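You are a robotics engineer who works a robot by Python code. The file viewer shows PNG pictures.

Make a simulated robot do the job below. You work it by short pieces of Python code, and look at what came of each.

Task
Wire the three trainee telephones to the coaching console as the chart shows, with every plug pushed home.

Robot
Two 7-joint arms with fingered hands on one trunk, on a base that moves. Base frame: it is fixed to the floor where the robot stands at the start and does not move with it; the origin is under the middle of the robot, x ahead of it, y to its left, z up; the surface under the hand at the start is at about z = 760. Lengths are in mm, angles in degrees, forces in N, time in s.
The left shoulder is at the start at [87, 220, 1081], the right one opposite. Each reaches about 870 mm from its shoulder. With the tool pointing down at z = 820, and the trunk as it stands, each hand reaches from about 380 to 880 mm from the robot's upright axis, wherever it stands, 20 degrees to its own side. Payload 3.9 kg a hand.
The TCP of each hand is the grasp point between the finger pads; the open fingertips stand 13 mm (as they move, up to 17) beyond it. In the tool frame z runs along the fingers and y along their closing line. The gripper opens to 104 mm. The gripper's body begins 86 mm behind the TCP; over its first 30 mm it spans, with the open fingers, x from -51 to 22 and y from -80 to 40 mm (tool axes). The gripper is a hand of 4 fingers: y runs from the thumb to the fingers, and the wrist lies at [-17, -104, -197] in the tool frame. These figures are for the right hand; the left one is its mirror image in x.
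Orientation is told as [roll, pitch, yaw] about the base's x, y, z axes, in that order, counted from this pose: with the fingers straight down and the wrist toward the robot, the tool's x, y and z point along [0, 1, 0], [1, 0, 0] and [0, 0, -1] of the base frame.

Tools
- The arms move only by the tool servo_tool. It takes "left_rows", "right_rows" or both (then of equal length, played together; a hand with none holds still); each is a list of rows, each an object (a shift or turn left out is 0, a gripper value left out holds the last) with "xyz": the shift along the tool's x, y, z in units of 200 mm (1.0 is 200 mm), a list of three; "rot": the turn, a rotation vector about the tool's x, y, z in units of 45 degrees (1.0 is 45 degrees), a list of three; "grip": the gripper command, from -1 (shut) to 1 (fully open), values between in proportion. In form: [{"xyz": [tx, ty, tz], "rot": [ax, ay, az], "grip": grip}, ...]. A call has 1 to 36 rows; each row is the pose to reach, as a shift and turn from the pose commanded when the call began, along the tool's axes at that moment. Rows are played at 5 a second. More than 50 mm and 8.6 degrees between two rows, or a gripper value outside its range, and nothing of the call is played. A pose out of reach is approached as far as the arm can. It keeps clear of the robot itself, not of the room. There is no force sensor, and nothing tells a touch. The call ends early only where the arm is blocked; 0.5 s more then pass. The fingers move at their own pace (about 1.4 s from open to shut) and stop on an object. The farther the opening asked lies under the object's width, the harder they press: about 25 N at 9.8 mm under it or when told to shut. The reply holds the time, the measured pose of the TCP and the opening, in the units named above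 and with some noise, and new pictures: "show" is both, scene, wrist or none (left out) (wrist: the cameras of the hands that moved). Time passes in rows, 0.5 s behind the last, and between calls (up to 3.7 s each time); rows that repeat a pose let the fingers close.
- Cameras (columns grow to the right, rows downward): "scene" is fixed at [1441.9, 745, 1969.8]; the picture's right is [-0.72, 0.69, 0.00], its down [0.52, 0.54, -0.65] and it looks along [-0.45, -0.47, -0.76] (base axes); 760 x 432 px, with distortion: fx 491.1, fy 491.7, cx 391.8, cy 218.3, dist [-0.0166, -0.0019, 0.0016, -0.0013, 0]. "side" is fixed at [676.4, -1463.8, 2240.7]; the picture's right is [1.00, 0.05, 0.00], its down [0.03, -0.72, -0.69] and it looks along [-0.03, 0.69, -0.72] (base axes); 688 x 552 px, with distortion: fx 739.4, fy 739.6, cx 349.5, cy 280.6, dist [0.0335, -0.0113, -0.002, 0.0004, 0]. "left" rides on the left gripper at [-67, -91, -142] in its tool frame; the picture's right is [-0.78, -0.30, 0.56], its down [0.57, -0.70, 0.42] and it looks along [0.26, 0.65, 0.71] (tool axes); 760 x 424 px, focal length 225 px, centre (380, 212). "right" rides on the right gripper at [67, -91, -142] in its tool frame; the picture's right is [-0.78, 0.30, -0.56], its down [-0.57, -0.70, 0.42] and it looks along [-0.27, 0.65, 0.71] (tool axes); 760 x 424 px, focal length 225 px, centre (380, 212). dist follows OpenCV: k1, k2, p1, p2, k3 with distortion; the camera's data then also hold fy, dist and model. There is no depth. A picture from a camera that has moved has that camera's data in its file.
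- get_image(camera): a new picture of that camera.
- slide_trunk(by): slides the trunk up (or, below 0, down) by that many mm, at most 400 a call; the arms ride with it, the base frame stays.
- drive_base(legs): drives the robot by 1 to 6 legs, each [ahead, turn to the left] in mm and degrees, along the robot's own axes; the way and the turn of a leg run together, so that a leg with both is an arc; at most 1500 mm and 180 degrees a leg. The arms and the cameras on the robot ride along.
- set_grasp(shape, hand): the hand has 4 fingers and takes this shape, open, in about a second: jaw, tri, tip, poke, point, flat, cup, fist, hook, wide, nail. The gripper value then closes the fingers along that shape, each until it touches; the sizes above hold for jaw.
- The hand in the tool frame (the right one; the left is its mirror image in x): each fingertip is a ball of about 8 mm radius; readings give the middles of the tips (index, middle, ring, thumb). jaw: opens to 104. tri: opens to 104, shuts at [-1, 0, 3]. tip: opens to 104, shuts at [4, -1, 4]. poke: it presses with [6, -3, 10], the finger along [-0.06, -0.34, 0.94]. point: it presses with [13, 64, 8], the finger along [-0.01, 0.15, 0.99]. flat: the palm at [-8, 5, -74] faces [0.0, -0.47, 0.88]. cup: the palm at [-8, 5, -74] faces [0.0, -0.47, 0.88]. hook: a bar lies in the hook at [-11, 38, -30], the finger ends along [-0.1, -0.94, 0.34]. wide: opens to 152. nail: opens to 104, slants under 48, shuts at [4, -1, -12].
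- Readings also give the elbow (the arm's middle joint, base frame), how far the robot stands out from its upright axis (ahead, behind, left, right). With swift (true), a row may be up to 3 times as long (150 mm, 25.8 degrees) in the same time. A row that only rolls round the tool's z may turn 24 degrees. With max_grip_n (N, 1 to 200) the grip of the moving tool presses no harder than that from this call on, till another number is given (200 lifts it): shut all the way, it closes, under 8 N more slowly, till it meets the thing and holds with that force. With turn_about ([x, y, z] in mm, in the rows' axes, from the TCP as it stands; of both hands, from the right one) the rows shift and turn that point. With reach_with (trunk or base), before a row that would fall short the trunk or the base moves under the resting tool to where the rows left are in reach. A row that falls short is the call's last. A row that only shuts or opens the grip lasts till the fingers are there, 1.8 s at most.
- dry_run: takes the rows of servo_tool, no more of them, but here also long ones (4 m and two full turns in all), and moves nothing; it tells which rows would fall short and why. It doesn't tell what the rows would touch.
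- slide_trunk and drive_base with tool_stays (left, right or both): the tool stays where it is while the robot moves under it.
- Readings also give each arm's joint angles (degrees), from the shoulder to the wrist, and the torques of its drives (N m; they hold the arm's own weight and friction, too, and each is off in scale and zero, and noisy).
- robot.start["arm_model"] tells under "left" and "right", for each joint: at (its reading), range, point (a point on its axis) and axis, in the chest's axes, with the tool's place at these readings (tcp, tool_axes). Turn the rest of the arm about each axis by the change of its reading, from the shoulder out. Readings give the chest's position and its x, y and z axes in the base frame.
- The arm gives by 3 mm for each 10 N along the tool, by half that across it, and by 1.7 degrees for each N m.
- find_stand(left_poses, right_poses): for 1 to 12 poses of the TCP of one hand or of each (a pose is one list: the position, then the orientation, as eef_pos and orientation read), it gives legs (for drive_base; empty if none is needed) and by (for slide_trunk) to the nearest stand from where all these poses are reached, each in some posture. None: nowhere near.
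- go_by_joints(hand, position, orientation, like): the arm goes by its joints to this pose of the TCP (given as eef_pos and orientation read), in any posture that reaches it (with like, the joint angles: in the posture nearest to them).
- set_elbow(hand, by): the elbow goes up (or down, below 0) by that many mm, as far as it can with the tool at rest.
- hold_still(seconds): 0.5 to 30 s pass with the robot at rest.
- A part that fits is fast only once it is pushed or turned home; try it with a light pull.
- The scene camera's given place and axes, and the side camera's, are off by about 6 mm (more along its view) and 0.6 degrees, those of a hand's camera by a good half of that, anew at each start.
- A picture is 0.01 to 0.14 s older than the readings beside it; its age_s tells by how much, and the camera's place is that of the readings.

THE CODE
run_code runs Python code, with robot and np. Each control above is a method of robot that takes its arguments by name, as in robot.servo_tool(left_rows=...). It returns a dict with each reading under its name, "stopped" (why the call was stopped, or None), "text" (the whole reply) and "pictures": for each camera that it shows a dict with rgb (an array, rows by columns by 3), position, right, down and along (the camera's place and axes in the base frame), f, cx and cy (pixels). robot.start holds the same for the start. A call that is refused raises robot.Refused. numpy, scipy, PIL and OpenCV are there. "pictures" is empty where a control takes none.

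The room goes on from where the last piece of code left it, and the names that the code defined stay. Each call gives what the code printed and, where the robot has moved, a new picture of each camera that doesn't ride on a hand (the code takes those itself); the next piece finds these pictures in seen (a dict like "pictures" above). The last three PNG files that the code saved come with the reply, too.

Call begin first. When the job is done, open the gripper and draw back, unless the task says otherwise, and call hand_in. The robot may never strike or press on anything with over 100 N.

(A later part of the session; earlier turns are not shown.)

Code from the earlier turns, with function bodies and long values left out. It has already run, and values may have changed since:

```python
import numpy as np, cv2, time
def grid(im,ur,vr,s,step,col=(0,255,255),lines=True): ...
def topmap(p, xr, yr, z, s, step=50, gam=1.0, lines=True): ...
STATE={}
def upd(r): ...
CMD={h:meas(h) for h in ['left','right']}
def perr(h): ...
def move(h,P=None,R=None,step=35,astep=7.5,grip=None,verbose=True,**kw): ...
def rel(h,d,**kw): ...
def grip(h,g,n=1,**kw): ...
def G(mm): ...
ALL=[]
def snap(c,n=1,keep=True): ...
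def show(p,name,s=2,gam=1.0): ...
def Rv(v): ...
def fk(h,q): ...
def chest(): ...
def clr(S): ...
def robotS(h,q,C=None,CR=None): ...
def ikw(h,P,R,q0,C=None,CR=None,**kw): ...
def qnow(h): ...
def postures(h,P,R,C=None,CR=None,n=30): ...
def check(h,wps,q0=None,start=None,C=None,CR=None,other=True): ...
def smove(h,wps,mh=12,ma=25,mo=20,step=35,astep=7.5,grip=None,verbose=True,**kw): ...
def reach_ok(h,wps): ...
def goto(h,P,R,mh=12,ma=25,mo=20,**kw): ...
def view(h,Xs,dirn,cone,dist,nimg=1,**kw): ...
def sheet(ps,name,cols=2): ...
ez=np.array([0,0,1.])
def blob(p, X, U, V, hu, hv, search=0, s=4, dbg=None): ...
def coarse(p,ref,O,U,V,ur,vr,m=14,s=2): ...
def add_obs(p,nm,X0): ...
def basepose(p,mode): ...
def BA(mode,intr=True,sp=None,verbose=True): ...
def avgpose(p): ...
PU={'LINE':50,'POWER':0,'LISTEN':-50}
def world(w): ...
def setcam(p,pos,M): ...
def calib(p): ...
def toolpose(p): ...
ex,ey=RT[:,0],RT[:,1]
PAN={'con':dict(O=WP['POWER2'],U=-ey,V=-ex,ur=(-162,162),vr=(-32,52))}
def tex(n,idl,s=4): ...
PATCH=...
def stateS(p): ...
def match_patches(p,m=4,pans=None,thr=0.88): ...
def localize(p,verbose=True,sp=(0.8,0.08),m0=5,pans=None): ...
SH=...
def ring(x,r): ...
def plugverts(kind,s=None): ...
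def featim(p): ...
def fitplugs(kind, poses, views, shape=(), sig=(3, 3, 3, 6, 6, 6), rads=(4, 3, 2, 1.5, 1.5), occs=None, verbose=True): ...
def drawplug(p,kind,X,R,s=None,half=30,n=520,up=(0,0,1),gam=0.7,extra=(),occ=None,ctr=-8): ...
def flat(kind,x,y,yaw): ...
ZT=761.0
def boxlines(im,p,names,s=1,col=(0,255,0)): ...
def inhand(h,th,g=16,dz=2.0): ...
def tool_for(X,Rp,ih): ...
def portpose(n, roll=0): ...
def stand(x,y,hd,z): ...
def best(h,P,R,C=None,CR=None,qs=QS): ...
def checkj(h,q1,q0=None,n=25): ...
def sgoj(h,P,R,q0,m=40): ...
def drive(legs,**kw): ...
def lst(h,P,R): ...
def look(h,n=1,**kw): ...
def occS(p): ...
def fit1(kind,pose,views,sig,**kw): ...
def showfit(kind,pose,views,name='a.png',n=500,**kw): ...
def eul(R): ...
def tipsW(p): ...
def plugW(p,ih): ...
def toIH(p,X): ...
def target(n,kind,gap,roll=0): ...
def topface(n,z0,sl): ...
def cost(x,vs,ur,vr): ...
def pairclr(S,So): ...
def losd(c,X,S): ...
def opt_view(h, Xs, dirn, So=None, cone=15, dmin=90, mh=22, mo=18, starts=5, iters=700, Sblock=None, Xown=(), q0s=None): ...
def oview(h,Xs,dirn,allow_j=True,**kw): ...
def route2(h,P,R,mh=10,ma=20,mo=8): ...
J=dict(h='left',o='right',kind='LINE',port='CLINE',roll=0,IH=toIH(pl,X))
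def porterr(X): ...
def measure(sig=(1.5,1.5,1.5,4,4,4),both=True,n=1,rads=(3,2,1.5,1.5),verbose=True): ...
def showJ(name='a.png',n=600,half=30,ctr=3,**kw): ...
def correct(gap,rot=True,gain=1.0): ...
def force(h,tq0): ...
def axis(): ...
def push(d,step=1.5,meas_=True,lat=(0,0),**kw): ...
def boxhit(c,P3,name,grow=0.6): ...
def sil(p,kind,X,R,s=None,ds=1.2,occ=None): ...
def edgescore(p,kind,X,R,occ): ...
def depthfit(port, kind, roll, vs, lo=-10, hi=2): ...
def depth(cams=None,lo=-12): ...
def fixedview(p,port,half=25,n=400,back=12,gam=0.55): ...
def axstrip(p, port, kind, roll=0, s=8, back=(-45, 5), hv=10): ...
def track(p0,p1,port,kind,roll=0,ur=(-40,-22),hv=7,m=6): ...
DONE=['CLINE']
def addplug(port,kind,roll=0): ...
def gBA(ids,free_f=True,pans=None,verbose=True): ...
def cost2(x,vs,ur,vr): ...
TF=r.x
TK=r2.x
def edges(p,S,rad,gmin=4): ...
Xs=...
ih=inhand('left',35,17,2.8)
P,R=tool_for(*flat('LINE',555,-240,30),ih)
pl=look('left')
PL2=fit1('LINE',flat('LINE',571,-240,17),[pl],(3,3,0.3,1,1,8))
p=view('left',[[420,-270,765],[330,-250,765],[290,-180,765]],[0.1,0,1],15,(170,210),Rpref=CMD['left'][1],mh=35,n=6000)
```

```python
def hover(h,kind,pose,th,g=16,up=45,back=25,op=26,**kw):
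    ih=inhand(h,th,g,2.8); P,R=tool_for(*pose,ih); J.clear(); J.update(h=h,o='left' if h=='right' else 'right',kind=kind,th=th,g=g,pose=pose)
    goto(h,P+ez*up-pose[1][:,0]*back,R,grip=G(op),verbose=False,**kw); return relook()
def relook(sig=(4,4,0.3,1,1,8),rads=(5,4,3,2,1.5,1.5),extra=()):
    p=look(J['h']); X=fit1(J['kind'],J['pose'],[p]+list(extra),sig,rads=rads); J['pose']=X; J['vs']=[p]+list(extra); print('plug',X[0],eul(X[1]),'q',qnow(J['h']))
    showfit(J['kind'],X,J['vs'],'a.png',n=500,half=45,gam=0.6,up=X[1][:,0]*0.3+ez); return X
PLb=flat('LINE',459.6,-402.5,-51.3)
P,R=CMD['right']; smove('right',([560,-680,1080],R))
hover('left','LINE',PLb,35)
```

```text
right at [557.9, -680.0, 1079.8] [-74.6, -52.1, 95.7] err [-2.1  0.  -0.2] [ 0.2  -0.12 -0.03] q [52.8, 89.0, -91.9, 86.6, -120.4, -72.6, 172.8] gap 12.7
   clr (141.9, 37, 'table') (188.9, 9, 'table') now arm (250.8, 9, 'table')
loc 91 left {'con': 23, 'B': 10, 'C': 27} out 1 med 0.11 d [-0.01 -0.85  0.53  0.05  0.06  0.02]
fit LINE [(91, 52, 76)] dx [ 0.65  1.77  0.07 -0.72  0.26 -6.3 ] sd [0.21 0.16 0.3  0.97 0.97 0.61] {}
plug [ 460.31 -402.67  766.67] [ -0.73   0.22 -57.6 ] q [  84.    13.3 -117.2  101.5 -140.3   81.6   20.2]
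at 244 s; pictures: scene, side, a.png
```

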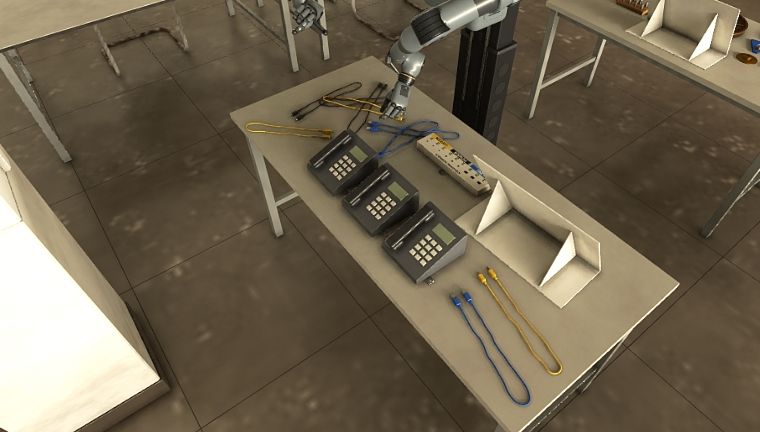

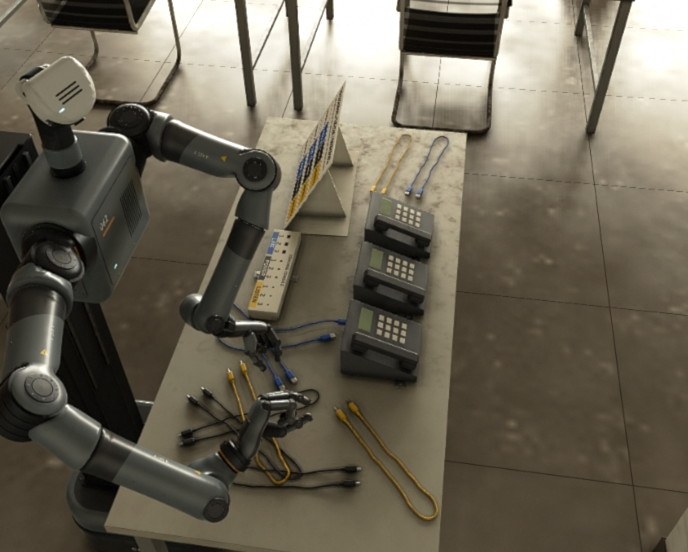

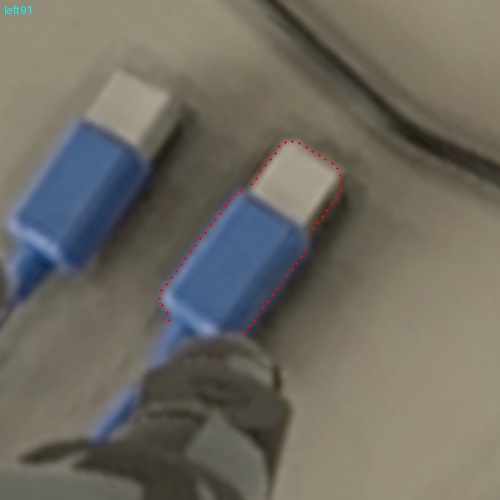

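```python
def grasp(th=None,g=None,dz=3.0,lift=30,lat=0,force_=None,settle=6):
    h=J['h'];kind=J['kind']; th=J['th'] if th is None else th; g=J['g'] if g is None else g
    X,Rp=J['pose']; yaw=np.degrees(np.arctan2(Rp[1,0],Rp[0,0])); pose=(np.r_[X[:2],X[2]],Rv([0,0,yaw])); dz=dz+(11.3-SH[kind]['H'])/2
    ih=inhand(h,th,g,dz); P,R=tool_for(*pose,ih); P=P+pose[1][:,1]*lat
    smove(h,[(P+ez*25,R),(P+ez*11,R)],mh=1,mo=10,step=12,verbose=False)
    p=look(h,verbose=False); off=toolpose(p)[0]-CMD[h][0]; tq0=np.array(STATE[h+'_joint torques'])
    move(h,P-off,R,step=3.5,verbose=False); print('down: off',off,'perr',perr(h)[0],'F',force(h,tq0).round(1))
    grip(h,-1,3,**({} if force_ is None else {'max_grip_n':force_})); upd(robot.hold_still(seconds=1.0))
    print('closed',STATE[h+'_finger_gap'],np.array(STATE[h+'_fingertips'])[[0,3]].ravel())
    rel(h,[0,0,lift],step=6,verbose=False); upd(robot.hold_still(seconds=settle))
    J['IH']=inhand(h,th,g-1,dz+0.7); p=look(h,verbose=False)
    X=fit1(kind,plugW(p,J['IH']),[p],(3,1.5,1.0,3,3,8),rads=(5,4,3,2,1.5,1.5)); J['IH']=toIH(p,X); J['X']=X; J['vs']=[p]
    print('held',STATE[h+'_finger_gap'],np.array(STATE[h+'_fingertips'])[[0,3]].ravel(),'tips in plug',[(X[1].T@(t-X[0])).round(1) for t in tipsW(p)],eul(X[1]))
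    showfit(kind,X,[p],'a.png',n=500,half=35,gam=0.6,up=X[1][:,0]*0.3+ez)
grasp(th=33)
```

```text
down: off [ 1.14  0.   -0.16] perr [-0.03 -0.48  0.68] F [-0.2 -0.8 -3.2]
closed 9.5 [ -7.8  10.2   4.    2.7 -12.    2. ]
fit LINE [(93, 50, 75)] dx [ 1.22  0.07 -0.08  0.59 -0.3  -2.17] sd [0.18 0.36 0.79 2.35 2.45 1.13] {}
held 10.2 [ -8.2  10.9   3.9   0.  -12.7   2.8] tips in plug [array([-16. ,  12.2,   3.7]), array([-16.3, -12.8,   3.6])] [  0.72  -0.2  -59.67]
at 258 s; pictures: scene, side, a.png
```

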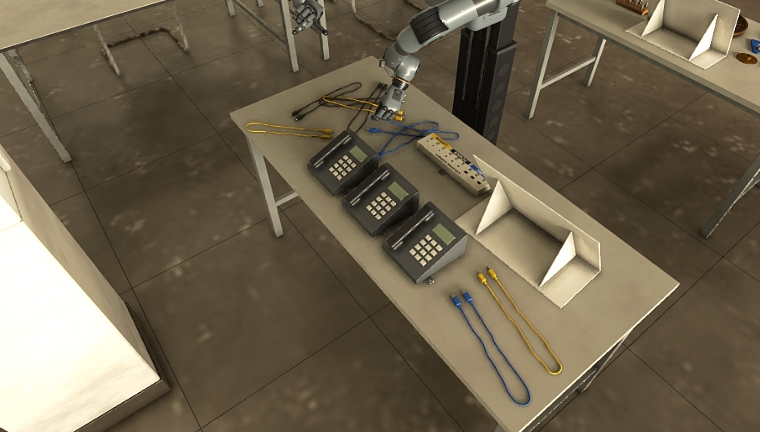

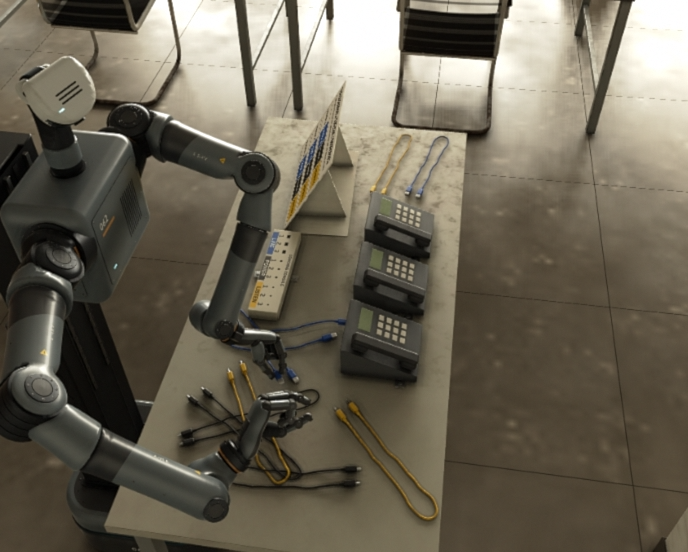

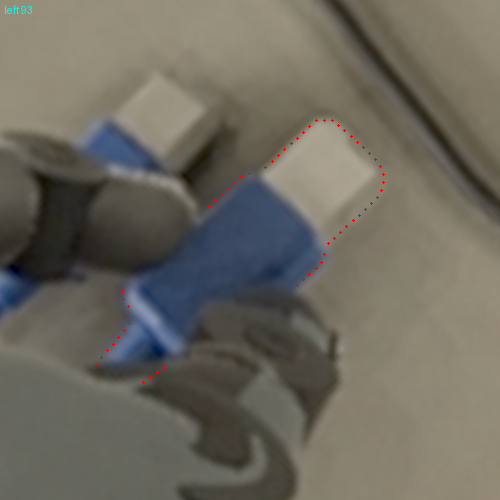

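```python
def PP(x,y,z,yaw,pitch=0,roll=0): return np.array([x,y,z],float),Rv([0,0,yaw])@Rv([0,pitch,0])@Rv([roll,0,0])
def carry(poses,step=20,astep=6,dryonly=False,**kw):
    h=J['h']; w=[tool_for(*p,J['IH']) for p in poses]
    if dryonly: print(check(h,w),reach_ok(h,w)); return
    return smove(h,w,step=step,astep=astep,**kw)
J.update(port='LINE3',roll=0)
path=[PP(500,-370,840,-45),PP(575,-260,840,-10),PP(590,-150,825,0),PP(595,-30,825,0)]
carry(path+[PP(560,20,850,-6,45),PP(500,30,850,-6,90),target('LINE3','LINE',25)],dryonly=True)
carry(path)
```

```text
{'hand': (-55.2, 35, 'chart'), 'arm': (-51.9, 9, 'chart'), 'marg': 2, 'ikerr': np.float64(44.5), 'other': 241, 'self': 114, 'q': array([  48.,   94., -133.,  110.,   65.,   67.,  -65.])} False
left at [573.3, -29.9, 827.8] [-31.8, 8.2, 107.1] err [-0.28  1.03 -1.43] [-0.15 -0.05  0.17] q [78.7, 55.9, -117.9, 92.0, -124.1, 71.0, 17.0] gap 10.2
   clr (26.2, 8, 'bCLINE') (166.1, 9, 'hsC') now arm (171.3, 9, 'hsB')
at 263 s; pictures: scene, side
```

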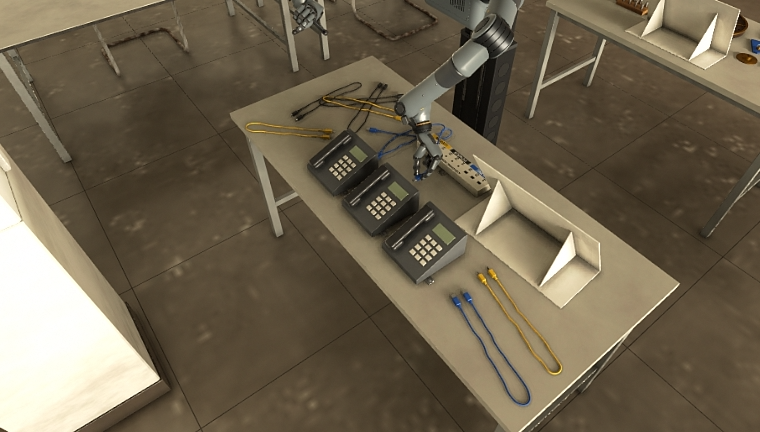

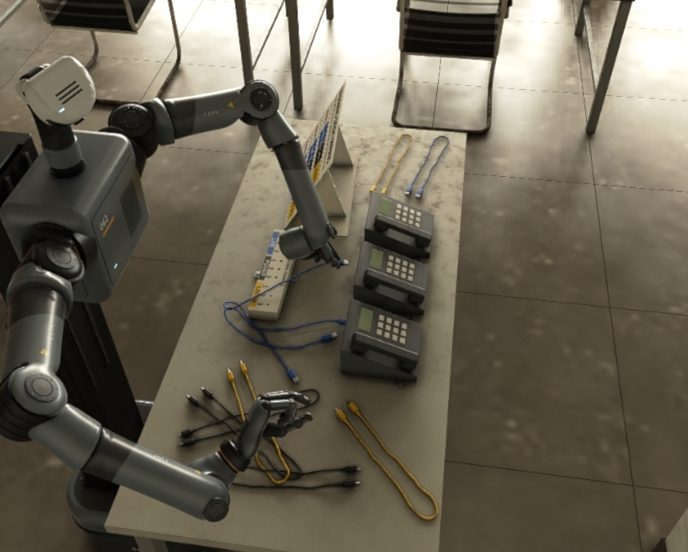

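```python
for mid in [PP(540,-40,850,-90,45),PP(520,-50,860,-90,30),PP(520,-50,860,-90,60)]:
    carry([mid,PP(470,-20,860,-140,70),target('LINE3','LINE',25)],dryonly=True)
pl=look('left'); show(pl,'a.png',1.5)
```

```text
{'hand': (45.8, 8, 'console'), 'arm': (175.0, 9, 'hsB'), 'marg': 2, 'ikerr': np.float64(274.1), 'other': 392, 'self': -9, 'q': array([ 100.,    2., -145.,  142., -162.,  112.,  -71.])} False
{'hand': (45.8, 8, 'console'), 'arm': (169.3, 9, 'chart'), 'marg': 2, 'ikerr': np.float64(109.7), 'other': 466, 'self': 150, 'q': array([ -34.,   95.,  -12.,   97., -162.,  -45., -170.])} False
{'hand': (45.8, 8, 'console'), 'arm': (174.2, 9, 'hsB'), 'marg': 2, 'ikerr': np.float64(274.1), 'other': 392, 'self': -9, 'q': array([ 100.,    2., -145.,  142., -162.,  112.,  -71.])} False
loc 94 left {'B': 15, 'tB': 4, 'kB': 12} out 0 med 0.12 d [ 0.46 -0.42 -0.25  0.03 -0.02 -0.07]
at 264 s; pictures: scene, side, a.png
```

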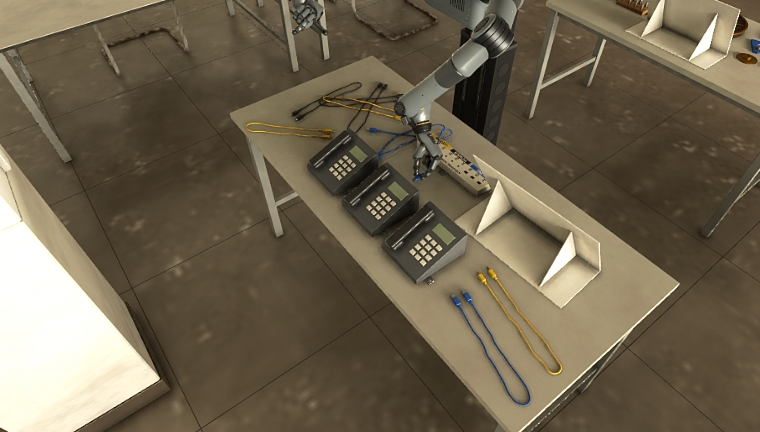

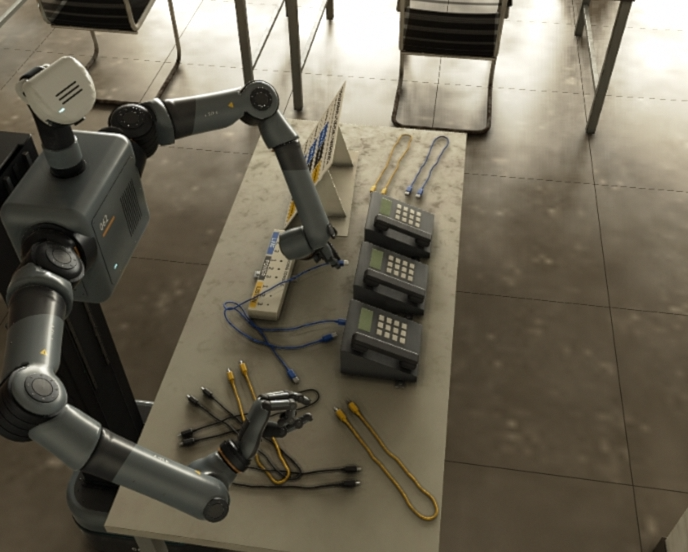

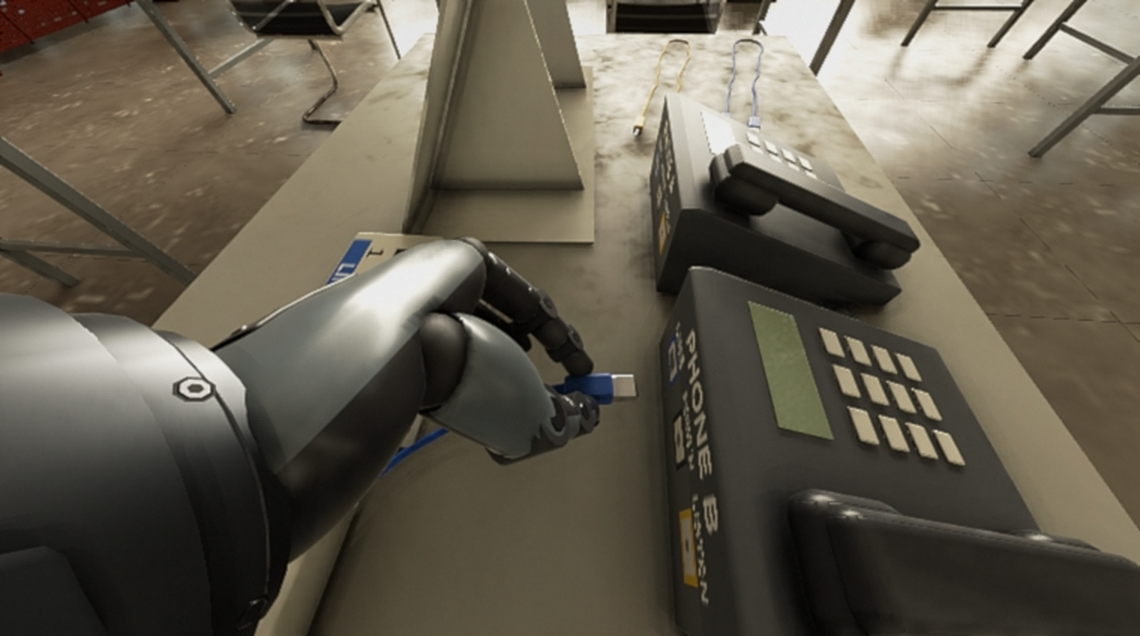

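```python
J.update(port='BLINE',roll=0)
X=fit1('LINE',plugW(pl,J['IH']),[pl],(2,1,0.7,2,2,5)); J['IH']=toIH(pl,X)
carry([target('BLINE','LINE',20),target('BLINE','LINE',7)],mh=8,step=12)
def sideview(dirn,**kw):
    Xp,Rp=portpose(J['port'],J['roll']); own=[]
    if J['port'][0] in 'ABC' and J['port'][1:] in PU: own=[Xp-ey*35+ez*20,Xp+ez*35,Xp-Rp[:,0]*40]
    else: own=[Xp-ex*25,Xp-ey*30,Xp-Rp[:,0]*40]
    return oview(J['o'],[Xp-Rp[:,0]*4,Xp-Rp[:,0]*12],dirn,Xown=own,**kw)
QR=[[42,29,-67,55,-134,-50,153],[63,24,-117,48,-83,-74,149]]
sideview([-0.6,-0.8,0.1],q0s=QR)
```

```text
fit LINE [(94, 49, 71)] dx [-0.94 -0.36 -0.13 -0.44 -0.62  2.32] sd [0.19 0.29 0.64 1.77 1.82 0.87] {}
left at [598.7, 2.8, 802.5] [-31.2, 7.5, 98.4] err [-0.87 -0.46 -0.39] [-0.07  0.11 -0.23] q [76.0, 56.7, -120.1, 86.0, -129.6, 61.4, 9.3] gap 10.1
   clr (27.1, 0, 'phB') (150.0, 9, 'hsB') now arm (149.7, 9, 'hsB')
  cand 4.87 pen 0.0 L 225 ang 7 [ 669. -141.  936.] [-81. -51.  99.] [  51.  -11.  -69.   17. -129.  -57.  142.]
at 270 s; pictures: scene, side
```

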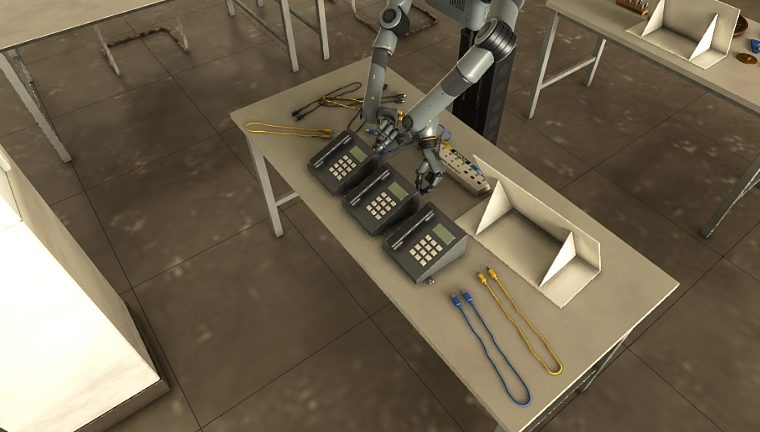

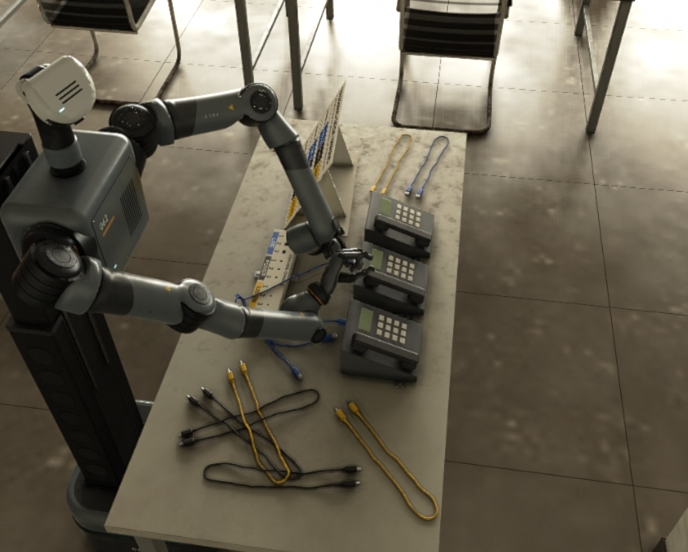

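```python
measure(sig=(1.5,1.5,1.5,3,3,3),rads=(4,3,2,1.5,1.5)); correct(3,gain=0.8); measure(sig=(1,1,1,1.5,1.5,1.5)); showJ()
```

```text
loc 95 left {'B': 8, 'tB': 4, 'kB': 12} out 0 med 0.08 d [ 0.1  -0.13  0.06  0.03  0.03  0.02]
loc 96 right {'B': 22} out 4 med 0.15 d [-0.24 -0.28 -0.85  0.12  0.08 -0.02]
fit LINE [(95, 37, 72), (96, 74, 145)] dx [ 1.21  0.17 -0.4   0.69  1.13  1.51] sd [0.08 0.1  0.04 0.5  0.12 0.37] {}
   TIP (in, y, z) [-5.06  1.14 -0.69] ANG [0.63 1.23 1.3 ] fingers [ -8.2  10.9   3.9   0.  -12.7   2.8] perr [1.13 0.64 0.61]
loc 97 left {'B': 9, 'tB': 4, 'kB': 12} out 0 med 0.14 d [ 0.47 -0.85 -0.28  0.02  0.02  0.02]
loc 98 right {'B': 17} out 7 med 0.15 d [-0.11 -0.32 -0.91  0.09  0.07 -0.01]
fit LINE [(97, 37, 68), (98, 74, 144)] dx [ 0.18 -0.06  0.19 -0.49  0.09 -0.01] sd [0.1  0.1  0.04 0.44 0.11 0.37] {}
   TIP (in, y, z) [-2.98  0.4  -0.29] ANG [-0.44  0.5   0.29] fingers [ -8.2  10.9   3.9   0.  -12.7   2.8] perr [-0.06  0.8  -0.28]
at 273 s; pictures: scene, side, a.png
```

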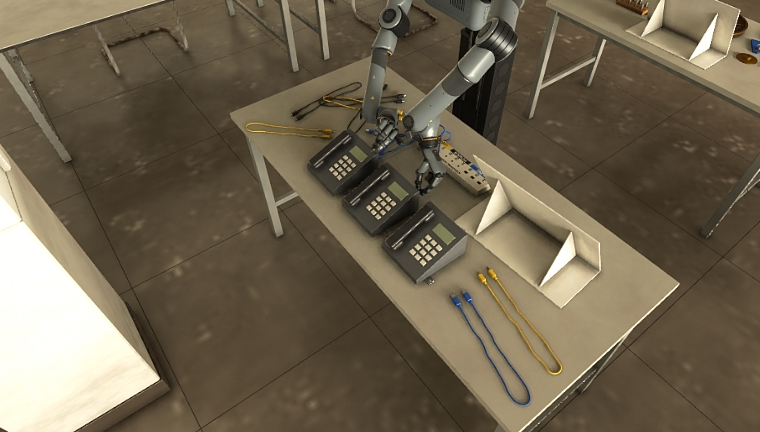

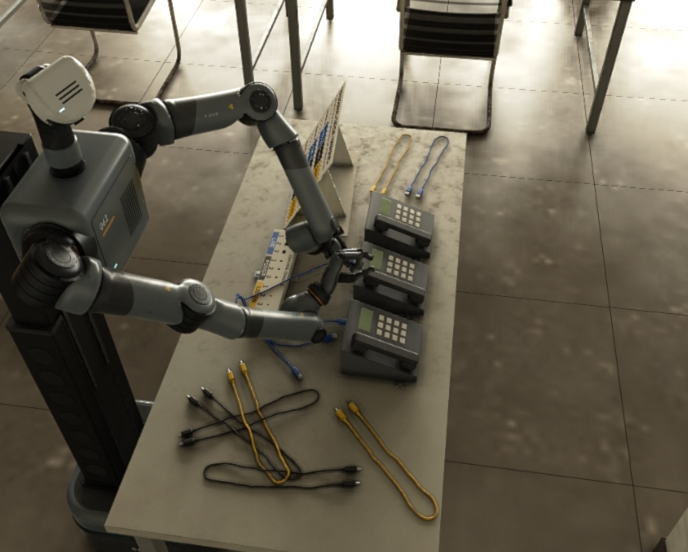

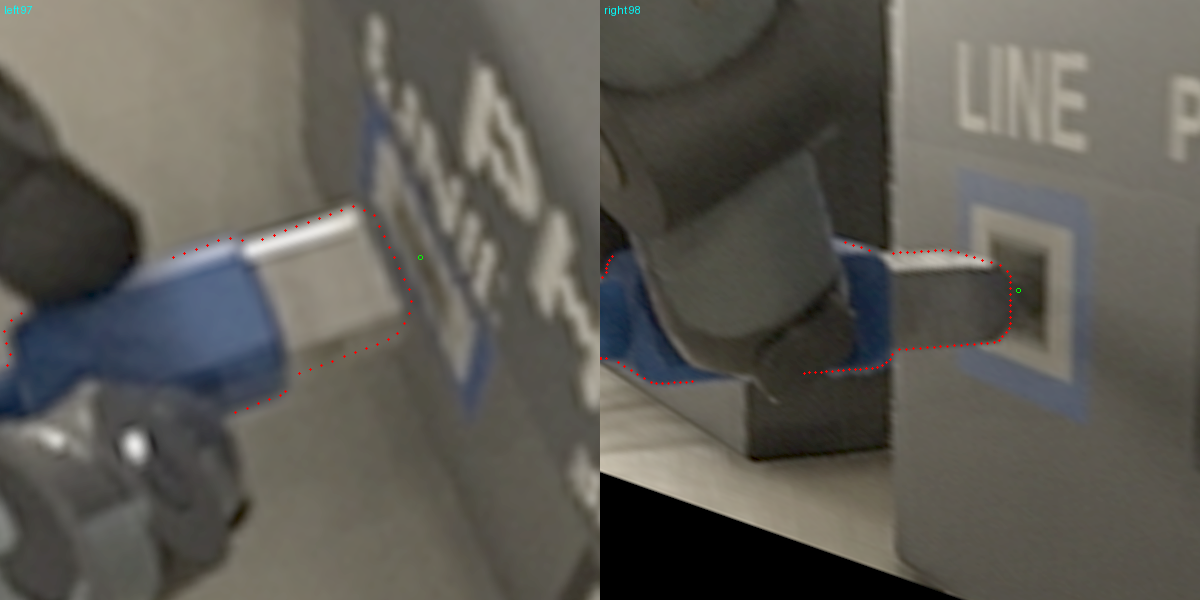

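```python
def insert(Fmax=16,stop_at=None,step=2.2,n=16,first=True):
    h=J['h']; ln=SH[J['kind']]['ln']; Rp=axis()
    if first:
        correct(1.2,rot=False); upd(robot.hold_still(seconds=0.5)); J['tq0']=np.array(STATE[h+'_joint torques']); J['F']=np.zeros(3); J['adv']=0; J['pics']=[]; J['IH0']=J['IH']
    for k in range(n):
        F=J['F']; lat=np.clip(-F[1:]*0.2,-0.5,0.5)*(np.abs(F[1:])>1.5)
        move(h,CMD[h][0]+Rp@[step,*lat],step=1.2,verbose=False); J['adv']+=step
        upd(robot.hold_still(seconds=0.5)); F=J['F']=Rp.T@force(h,J['tq0']); p=localize(snap(h),False); J['pics'].append(p)
        tip0,_=porterr(plugW(p,J['IH0']))
        X=fit1(J['kind'],plugW(p,J['IH']),[p],(1,0.5,0.3,0.5,0.7,1.5),rads=(2,1.5,1.25),verbose=False); J['IH']=toIH(p,X); J['X']=X; J['vs']=[p]; tip,ang=porterr(X)
        print('adv %.1f F'%J['adv'],F.round(1),'rigid',tip0.round(1),'fit',tip.round(1),ang.round(1),'thumb',STATE[h+'_fingertips'][3],STATE[h+'_finger_gap'])
        J['tip']=tip
        if tip0[0]<2.5 and F[0]>8: print('JAM at the mouth'); return False
        if stop_at is not None and tip0[0]>=stop_at: return True
        if F[0]>=Fmax: return tip[0]>ln-2
        if tip0[0]>ln+4: print('slipping?'); return False
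    return False
def strips(ps,name='a.png',s=11):
    sheet([np.array(grid((255*(axstrip(p,J['port'],J['kind'],J['roll'],s=s,back=(-45,7),hv=13)/255.)**0.55).astype(np.uint8),(-45,7),(-13,13),s,5,lines=False)) for p in ps],name,2)
print(insert()); pr=look('right',verbose=False); strips([J['vs'][0],pr])
```

```text
adv 2.2 F [ 0.  -0.   1.8] rigid [ 0.7 -0.4 -0.4] fit [ 0.4 -1.4 -0.5] [-0.4  0.6 -0.6] thumb [0.9, -13.2, 2.2] 10.2
adv 4.4 F [ 1.8 -0.6  0.8] rigid [ 2.6 -0.  -0.5] fit [ 2.6  0.9 -0.5] [-0.4  0.4  2.1] thumb [0.2, -12.6, 1.5] 10.7
adv 6.6 F [ 1.9 -1.3  0.2] rigid [ 4.7  0.8 -0.3] fit [ 3.8  1.2 -0.5] [-0.2  0.5  1.1] thumb [1.4, -11.8, 1.7] 9.7
adv 8.8 F [ 3.5 -1.7  0.3] rigid [ 5.4  1.3 -0.1] fit [ 4.   1.4 -0.3] [-0.2  0.7  0.6] thumb [1.4, -10.7, 1.8] 9.6
adv 11.0 F [ 4.4 -1.9  0.3] rigid [ 8.3  1.  -0.1] fit [ 7.   1.3 -0.3] [-0.2  0.6  0.8] thumb [1.4, -10.7, 1.8] 9.2
adv 13.2 F [ 7.   0.  -0.9] rigid [8.9 1.2 0.2] fit [ 7.8  1.1 -0.1] [-0.2  0.8 -0.2] thumb [-0.4, -11.7, 1.9] 9.2
adv 15.4 F [ 8.2 -0.3 -0.1] rigid [9.6 1.1 0.6] fit [8.3 1.  0.2] [-0.1  0.9 -0.3] thumb [1.0, -11.1, 1.8] 9.2
adv 17.6 F [11.1 -0.3 -0.6] rigid [10.5  1.  -0.1] fit [ 9.   1.3 -0.4] [-0.1  1.   0.2] thumb [0.0, -12.2, 2.0] 9.3
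adv 19.8 F [13.3 -0.  -0.8] rigid [11.3  1.1  0.5] fit [9.7 1.1 0.1] [-0.   0.7  0.1] thumb [0.0, -12.2, 2.0] 9.4
adv 22.0 F [12.5  1.2 -1. ] rigid [14.6  0.9  0.4] fit [13.2  1.1 -0. ] [-0.1  0.7  0.3] thumb [0.0, -12.2, 2.0] 9.4
adv 24.2 F [16.   1.8 -1.1] rigid [14.8  0.3 -0.2] fit [13.4  1.2 -0.6] [-0.   0.7  1.7] thumb [-1.7, -11.9, 2.2] 9.5
adv 26.4 F [14.5  0.8 -1.7] rigid [18.   0.8  0.2] fit [16.3  1.3 -0.2] [-0.1  0.6  1.7] thumb [3.9, -10.9, 1.0] 9.4
slipping?
False
at 291 s; pictures: scene, side, a.png
```

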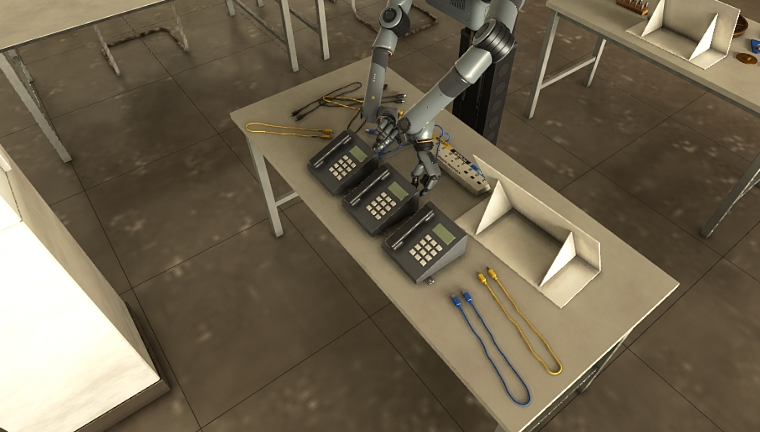

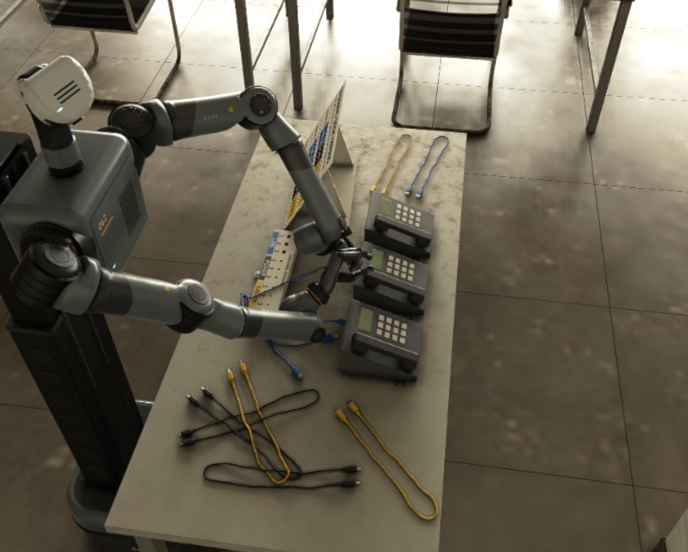

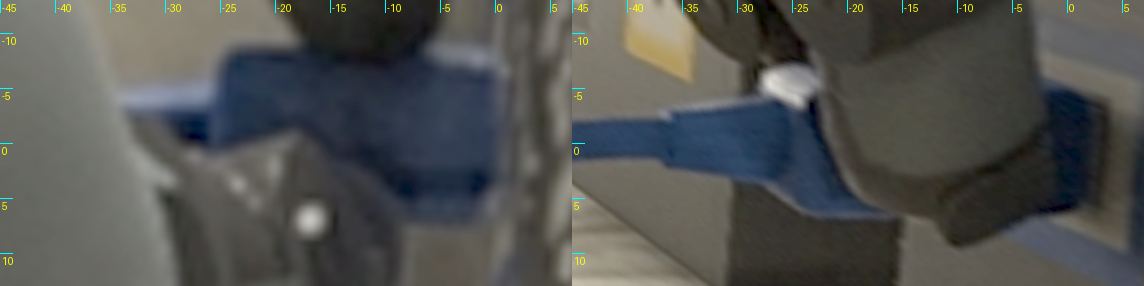

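```python
def toforce(Ft,n=8,k=0.55):
    h=J['h']; Rp=axis()
    for i in range(n):
        F=Rp.T@force(h,J['tq0'])
        if abs(F[0]-Ft)<1.3: break
        move(h,CMD[h][0]+Rp@[np.clip((Ft-F[0])*k,-4,4),*(np.clip(-F[1:]*0.15,-0.5,0.5)*(np.abs(F[1:])>1.5))],step=1.5,verbose=False)
    return Rp.T@force(h,J['tq0'])
def finish(pull=6,op=26,away=(12,30),cams=None):
    h=J['h']; Rp=axis(); cams=cams or (h,J['o'])
    F=toforce(0); upd(robot.hold_still(seconds=0.5)); a=[localize(snap(c),False) for c in cams]
    if pull:
        F=toforce(-pull); upd(robot.hold_still(seconds=0.5)); b=[localize(snap(c),False) for c in cams]
        print('pull',F.round(1),'moved',[track(x,y,J['port'],J['kind'],J['roll']) for x,y in zip(a,b)]); toforce(-0.5)
    grip(h,G(op),2)
    move(h,CMD[h][0]-Rp[:,0]*away[0]+J['X'][1][:,2]*away[1],step=8,verbose=False)
    upd(robot.hold_still(seconds=0.5)); vs=[localize(snap(c),False) for c in cams]
    Xp,_=portpose(J['port'],J['roll']); X=fit1(J['kind'],(Xp-Rp[:,0]*0.5,Rp),vs,(1.5,0.3,0.3,1.5 if J['kind']=='LINE' else 6,1,1),rads=(2,1.5,1.25)); print('SEATED gap %.2f'%((X[0]-Xp)@Rp[:,0]),porterr(X))
    J['vs']=vs; J['X']=X; strips(vs)
    if J['port'] not in DONE: DONE.append(J['port'])
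    addplug(J['port'],J['kind'],J['roll'])
finish()
```

```text
pull [-7.3  2.   1.9] moved [(np.float64(-0.5), 0.94), (np.float64(0.0), 0.98)]
fit LINE [(116, 30, 31), (117, 104, 132)] dx [-0.49 -0.06  0.08  0.33 -0.3   0.27] sd [0.14 0.1  0.04 0.43 0.17 0.63] {}
SEATED gap -0.99 (array([12.01,  0.05,  0.21]), array([ 0.33, -0.3 ,  0.27]))
at 301 s; pictures: scene, side, a.png
```

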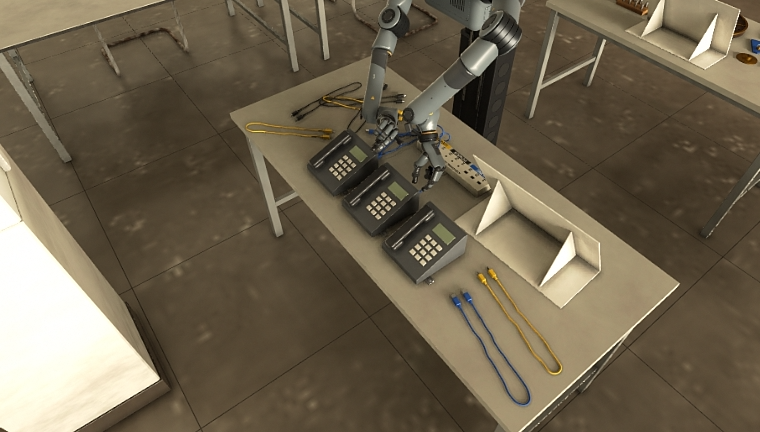

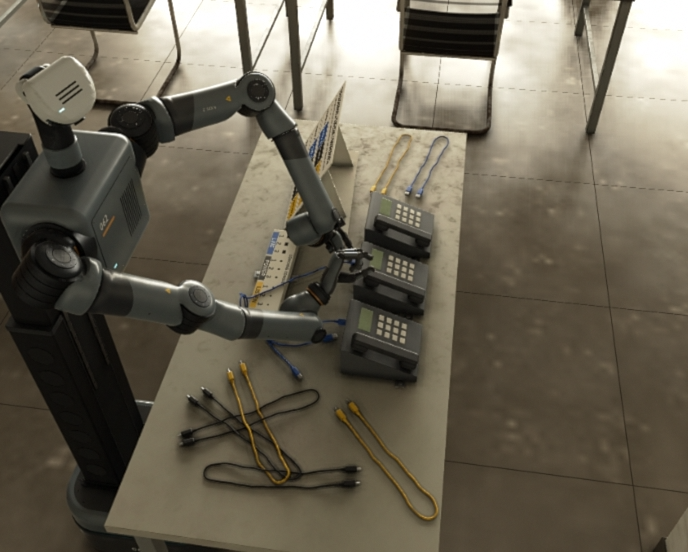

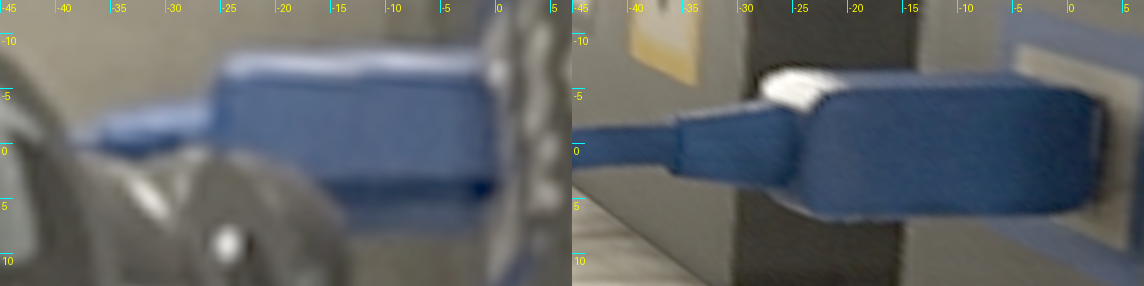

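```python
def park_right():
    P,R=CMD['right']
    for w in ([(P+[-40,-90,60],R),([560,-620,1060],R)],[(P+[-60,-60,20],R),(P+[-80,-200,100],R)],[(P+[0,0,80],R),([560,-620,1060],R)],[(P+[0,-150,80],R)]):
        w=[(np.array(a,float),b) for a,b in w]; c=check('right',w)
        if c['hand'][0]>10 and c['arm'][0]>20 and c['other']>5 and reach_ok('right',w): smove('right',w,mh=10,ma=20,mo=5,verbose=False); return
    raise RuntimeError('park')
park_right()
P,R=CMD['left']; smove('left',(P+[-40,-60,90],R),verbose=False)
def overview(h,Xs,xr,yr,dirn=(0,0,1),dist=(230,300),s=2.2,name='a.png',**kw):
    p=view(h,Xs,dirn,20,dist,Rpref=kw.pop('Rpref',CMD[h][1]),mh=45,n=8000,**kw)
    if p is None: return None
    localize(p); topmap(p,xr,yr,ZT+5,s,50,gam=0.65,lines=False).save(name); return p
p=overview('left',[[580,-240,765],[290,-200,765],[470,-400,765],[560,0,780]],(220,680),(-500,100),dist=(280,350))
```

```text
view 118 left [ 454.57 -233.81  930.13] [-28.76  13.11  72.18] cam [ 430.9 -281.4 1103.5] [93.5, 49.5, -112.3, 126.4, -127.4, 81.2, 16.8]
loc 118 left {'con': 3, 'C': 19, 'tC': 4, 'kC': 4} out 0 med 0.16 d [-0.57 -1.02 -0.13 -0.01  0.01  0.01]
at 309 s; pictures: scene, side, a.png
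```

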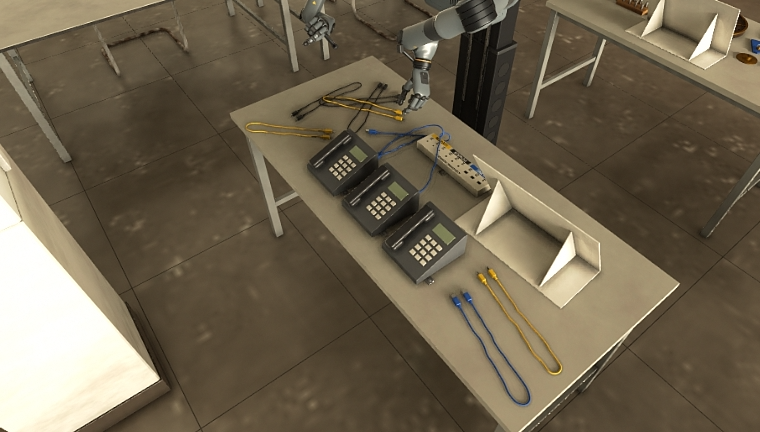

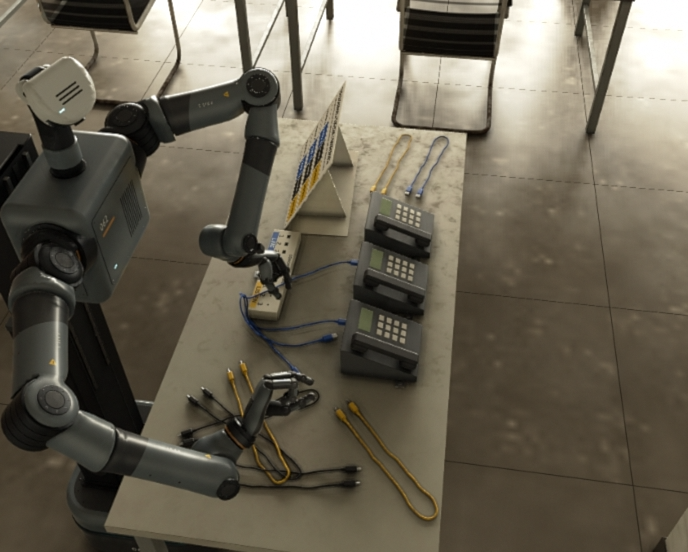

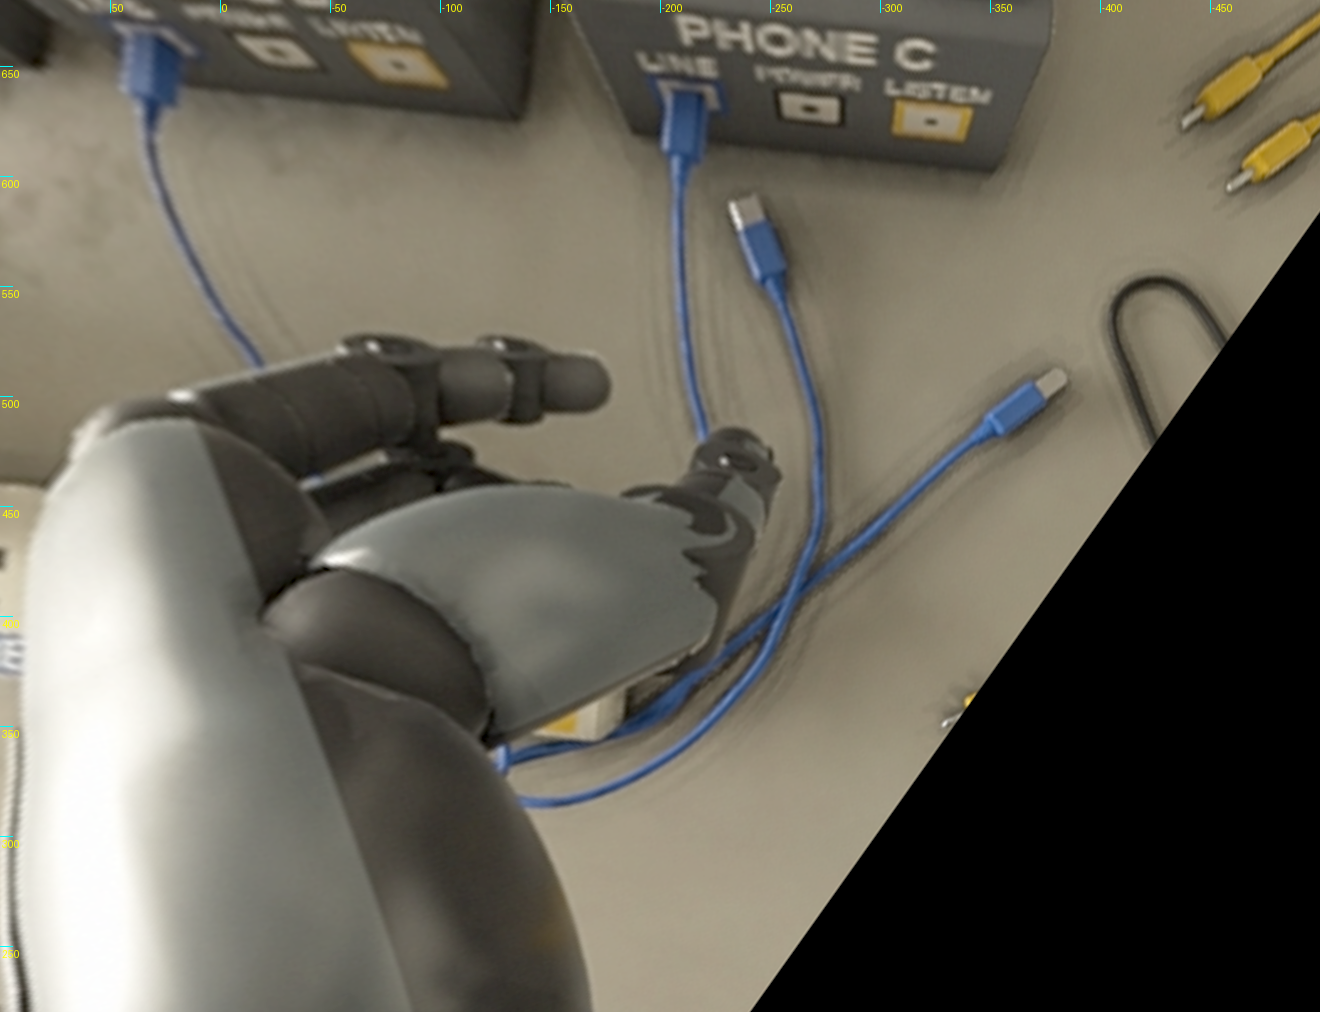

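```python
def jpath(h,q0,q1,ih,n=9):
    C,CR=chest(); out=[]
    for t in np.linspace(0,1,n):
        q=q0+(q1-q0)*t; P,R,_,_=fk(h,q); P=C+CR@P;R=CR@R; out.append((P+R@ih[0],R@ih[1],clr(robotS(h,q))[0]))
    return out
ih=inhand('left',33,16,3.5)
qa,e=ikw('left',*tool_for(*PP(480,-240,880,-20,10),ih),[75,25,-105,85,-115,85,20]); print(qa,e)
for m,ca,sc,q in postures('left',*tool_for(*PP(430,-80,900,-186,80),ih),n=40):
    o=jpath('left',qa,q,ih); Xs=np.array([a[0] for a in o]); dev=np.linalg.norm(Xs-np.linspace(Xs[0],Xs[-1],9),axis=1).max()
    if dev<170 and m>10: print(round(m),q.round(),'dev',round(dev),'clr',min(a[2] for a in o),Xs[4].round(),o[4][1][:,0])
```

```text
[  85.98   38.21 -109.23  109.4  -117.42   89.73   16.46] 0.22023987422002153
23 [ -32.  103.  -18.  121. -129.  -27.  147.] dev 99 clr 39.3 [ 477. -207.  823.] [ 0.35  0.7  -0.63]
22 [  22.  107.  -77.  122. -123.  -32.  140.] dev 81 clr 21.9 [ 463. -198.  819.] [ 0.52  0.68 -0.51]
21 [ -39.  101.   -9.  121. -134.  -24.  151.] dev 103 clr 43.0 [ 482. -207.  825.] [ 0.33  0.7  -0.63]
at 309 s; pictures: none, as the robot has not moved
```

```python
hover('left','LINE',flat('LINE',576,-241,21),33,back=40)
```

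```text
loc 119 left {'con': 21, 'C': 21, 'tC': 4, 'kC': 11} out 0 med 0.11 d [ 0.23 -0.86 -0.48 -0.06  0.03  0.03]
fit LINE [(119, 68, 96)] dx [-0.33 -1.23 -0.01 -0.64  0.45  0.15] sd [0.21 0.13 0.29 0.93 0.96 0.47] {}
plug [ 576.12 -242.24  766.55] [-0.64  0.45 21.15] q [  72.2   18.3 -101.8   65.9 -109.6   95.3   34. ]
at 311 s; pictures: scene, side, a.png
```

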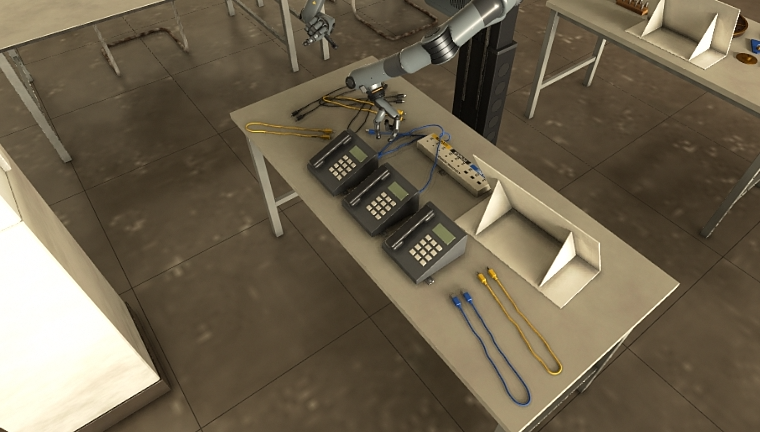

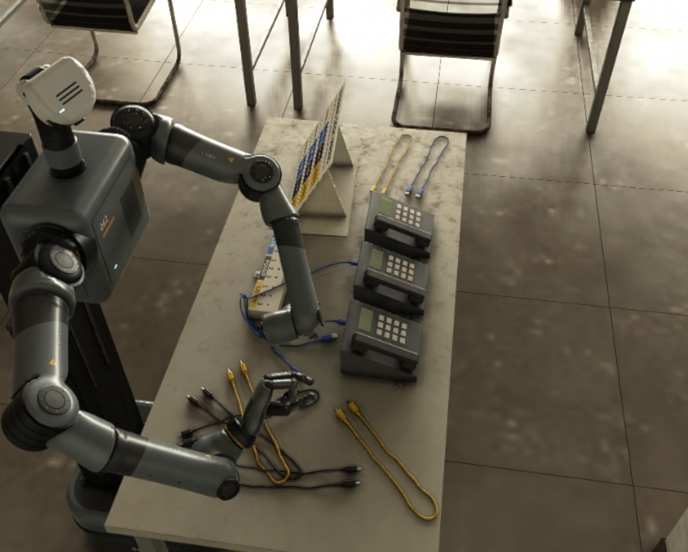

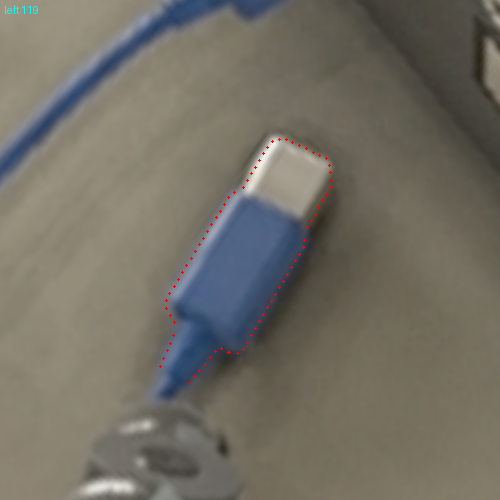

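```python
grip('left',G(21),2); print(STATE['left_fingertips'])
grasp(lat=-1.5,lift=14)
```

```text
[[-7.6, 16.9, 4.5], [11.1, -3.5, -46.3], [30.1, -7.2, -54.2], [-0.6, -19.3, 2.9]]
down: off [1.24 0.47 0.31] perr [0.1  0.08 1.57] F [-0.3 -1.4 -4.5]
closed 8.4 [ -8.2  10.1   2.7   1.8 -11.9   2.7]
fit LINE [(121, 43, 65)] dx [ 0.74 -0.26 -0.23  0.44 -0.31  1.21] sd [0.26 0.42 0.91 2.47 2.54 1.16] {}
held 9.5 [ -8.4  10.6   3.6  -0.5 -13.3   3.5] tips in plug [array([-14.7,  12.5,   4.3]), array([-15.6, -12.7,   3.5])] [ 0.59 -0.41 22.3 ]
at 325 s; pictures: scene, side, a.png
```

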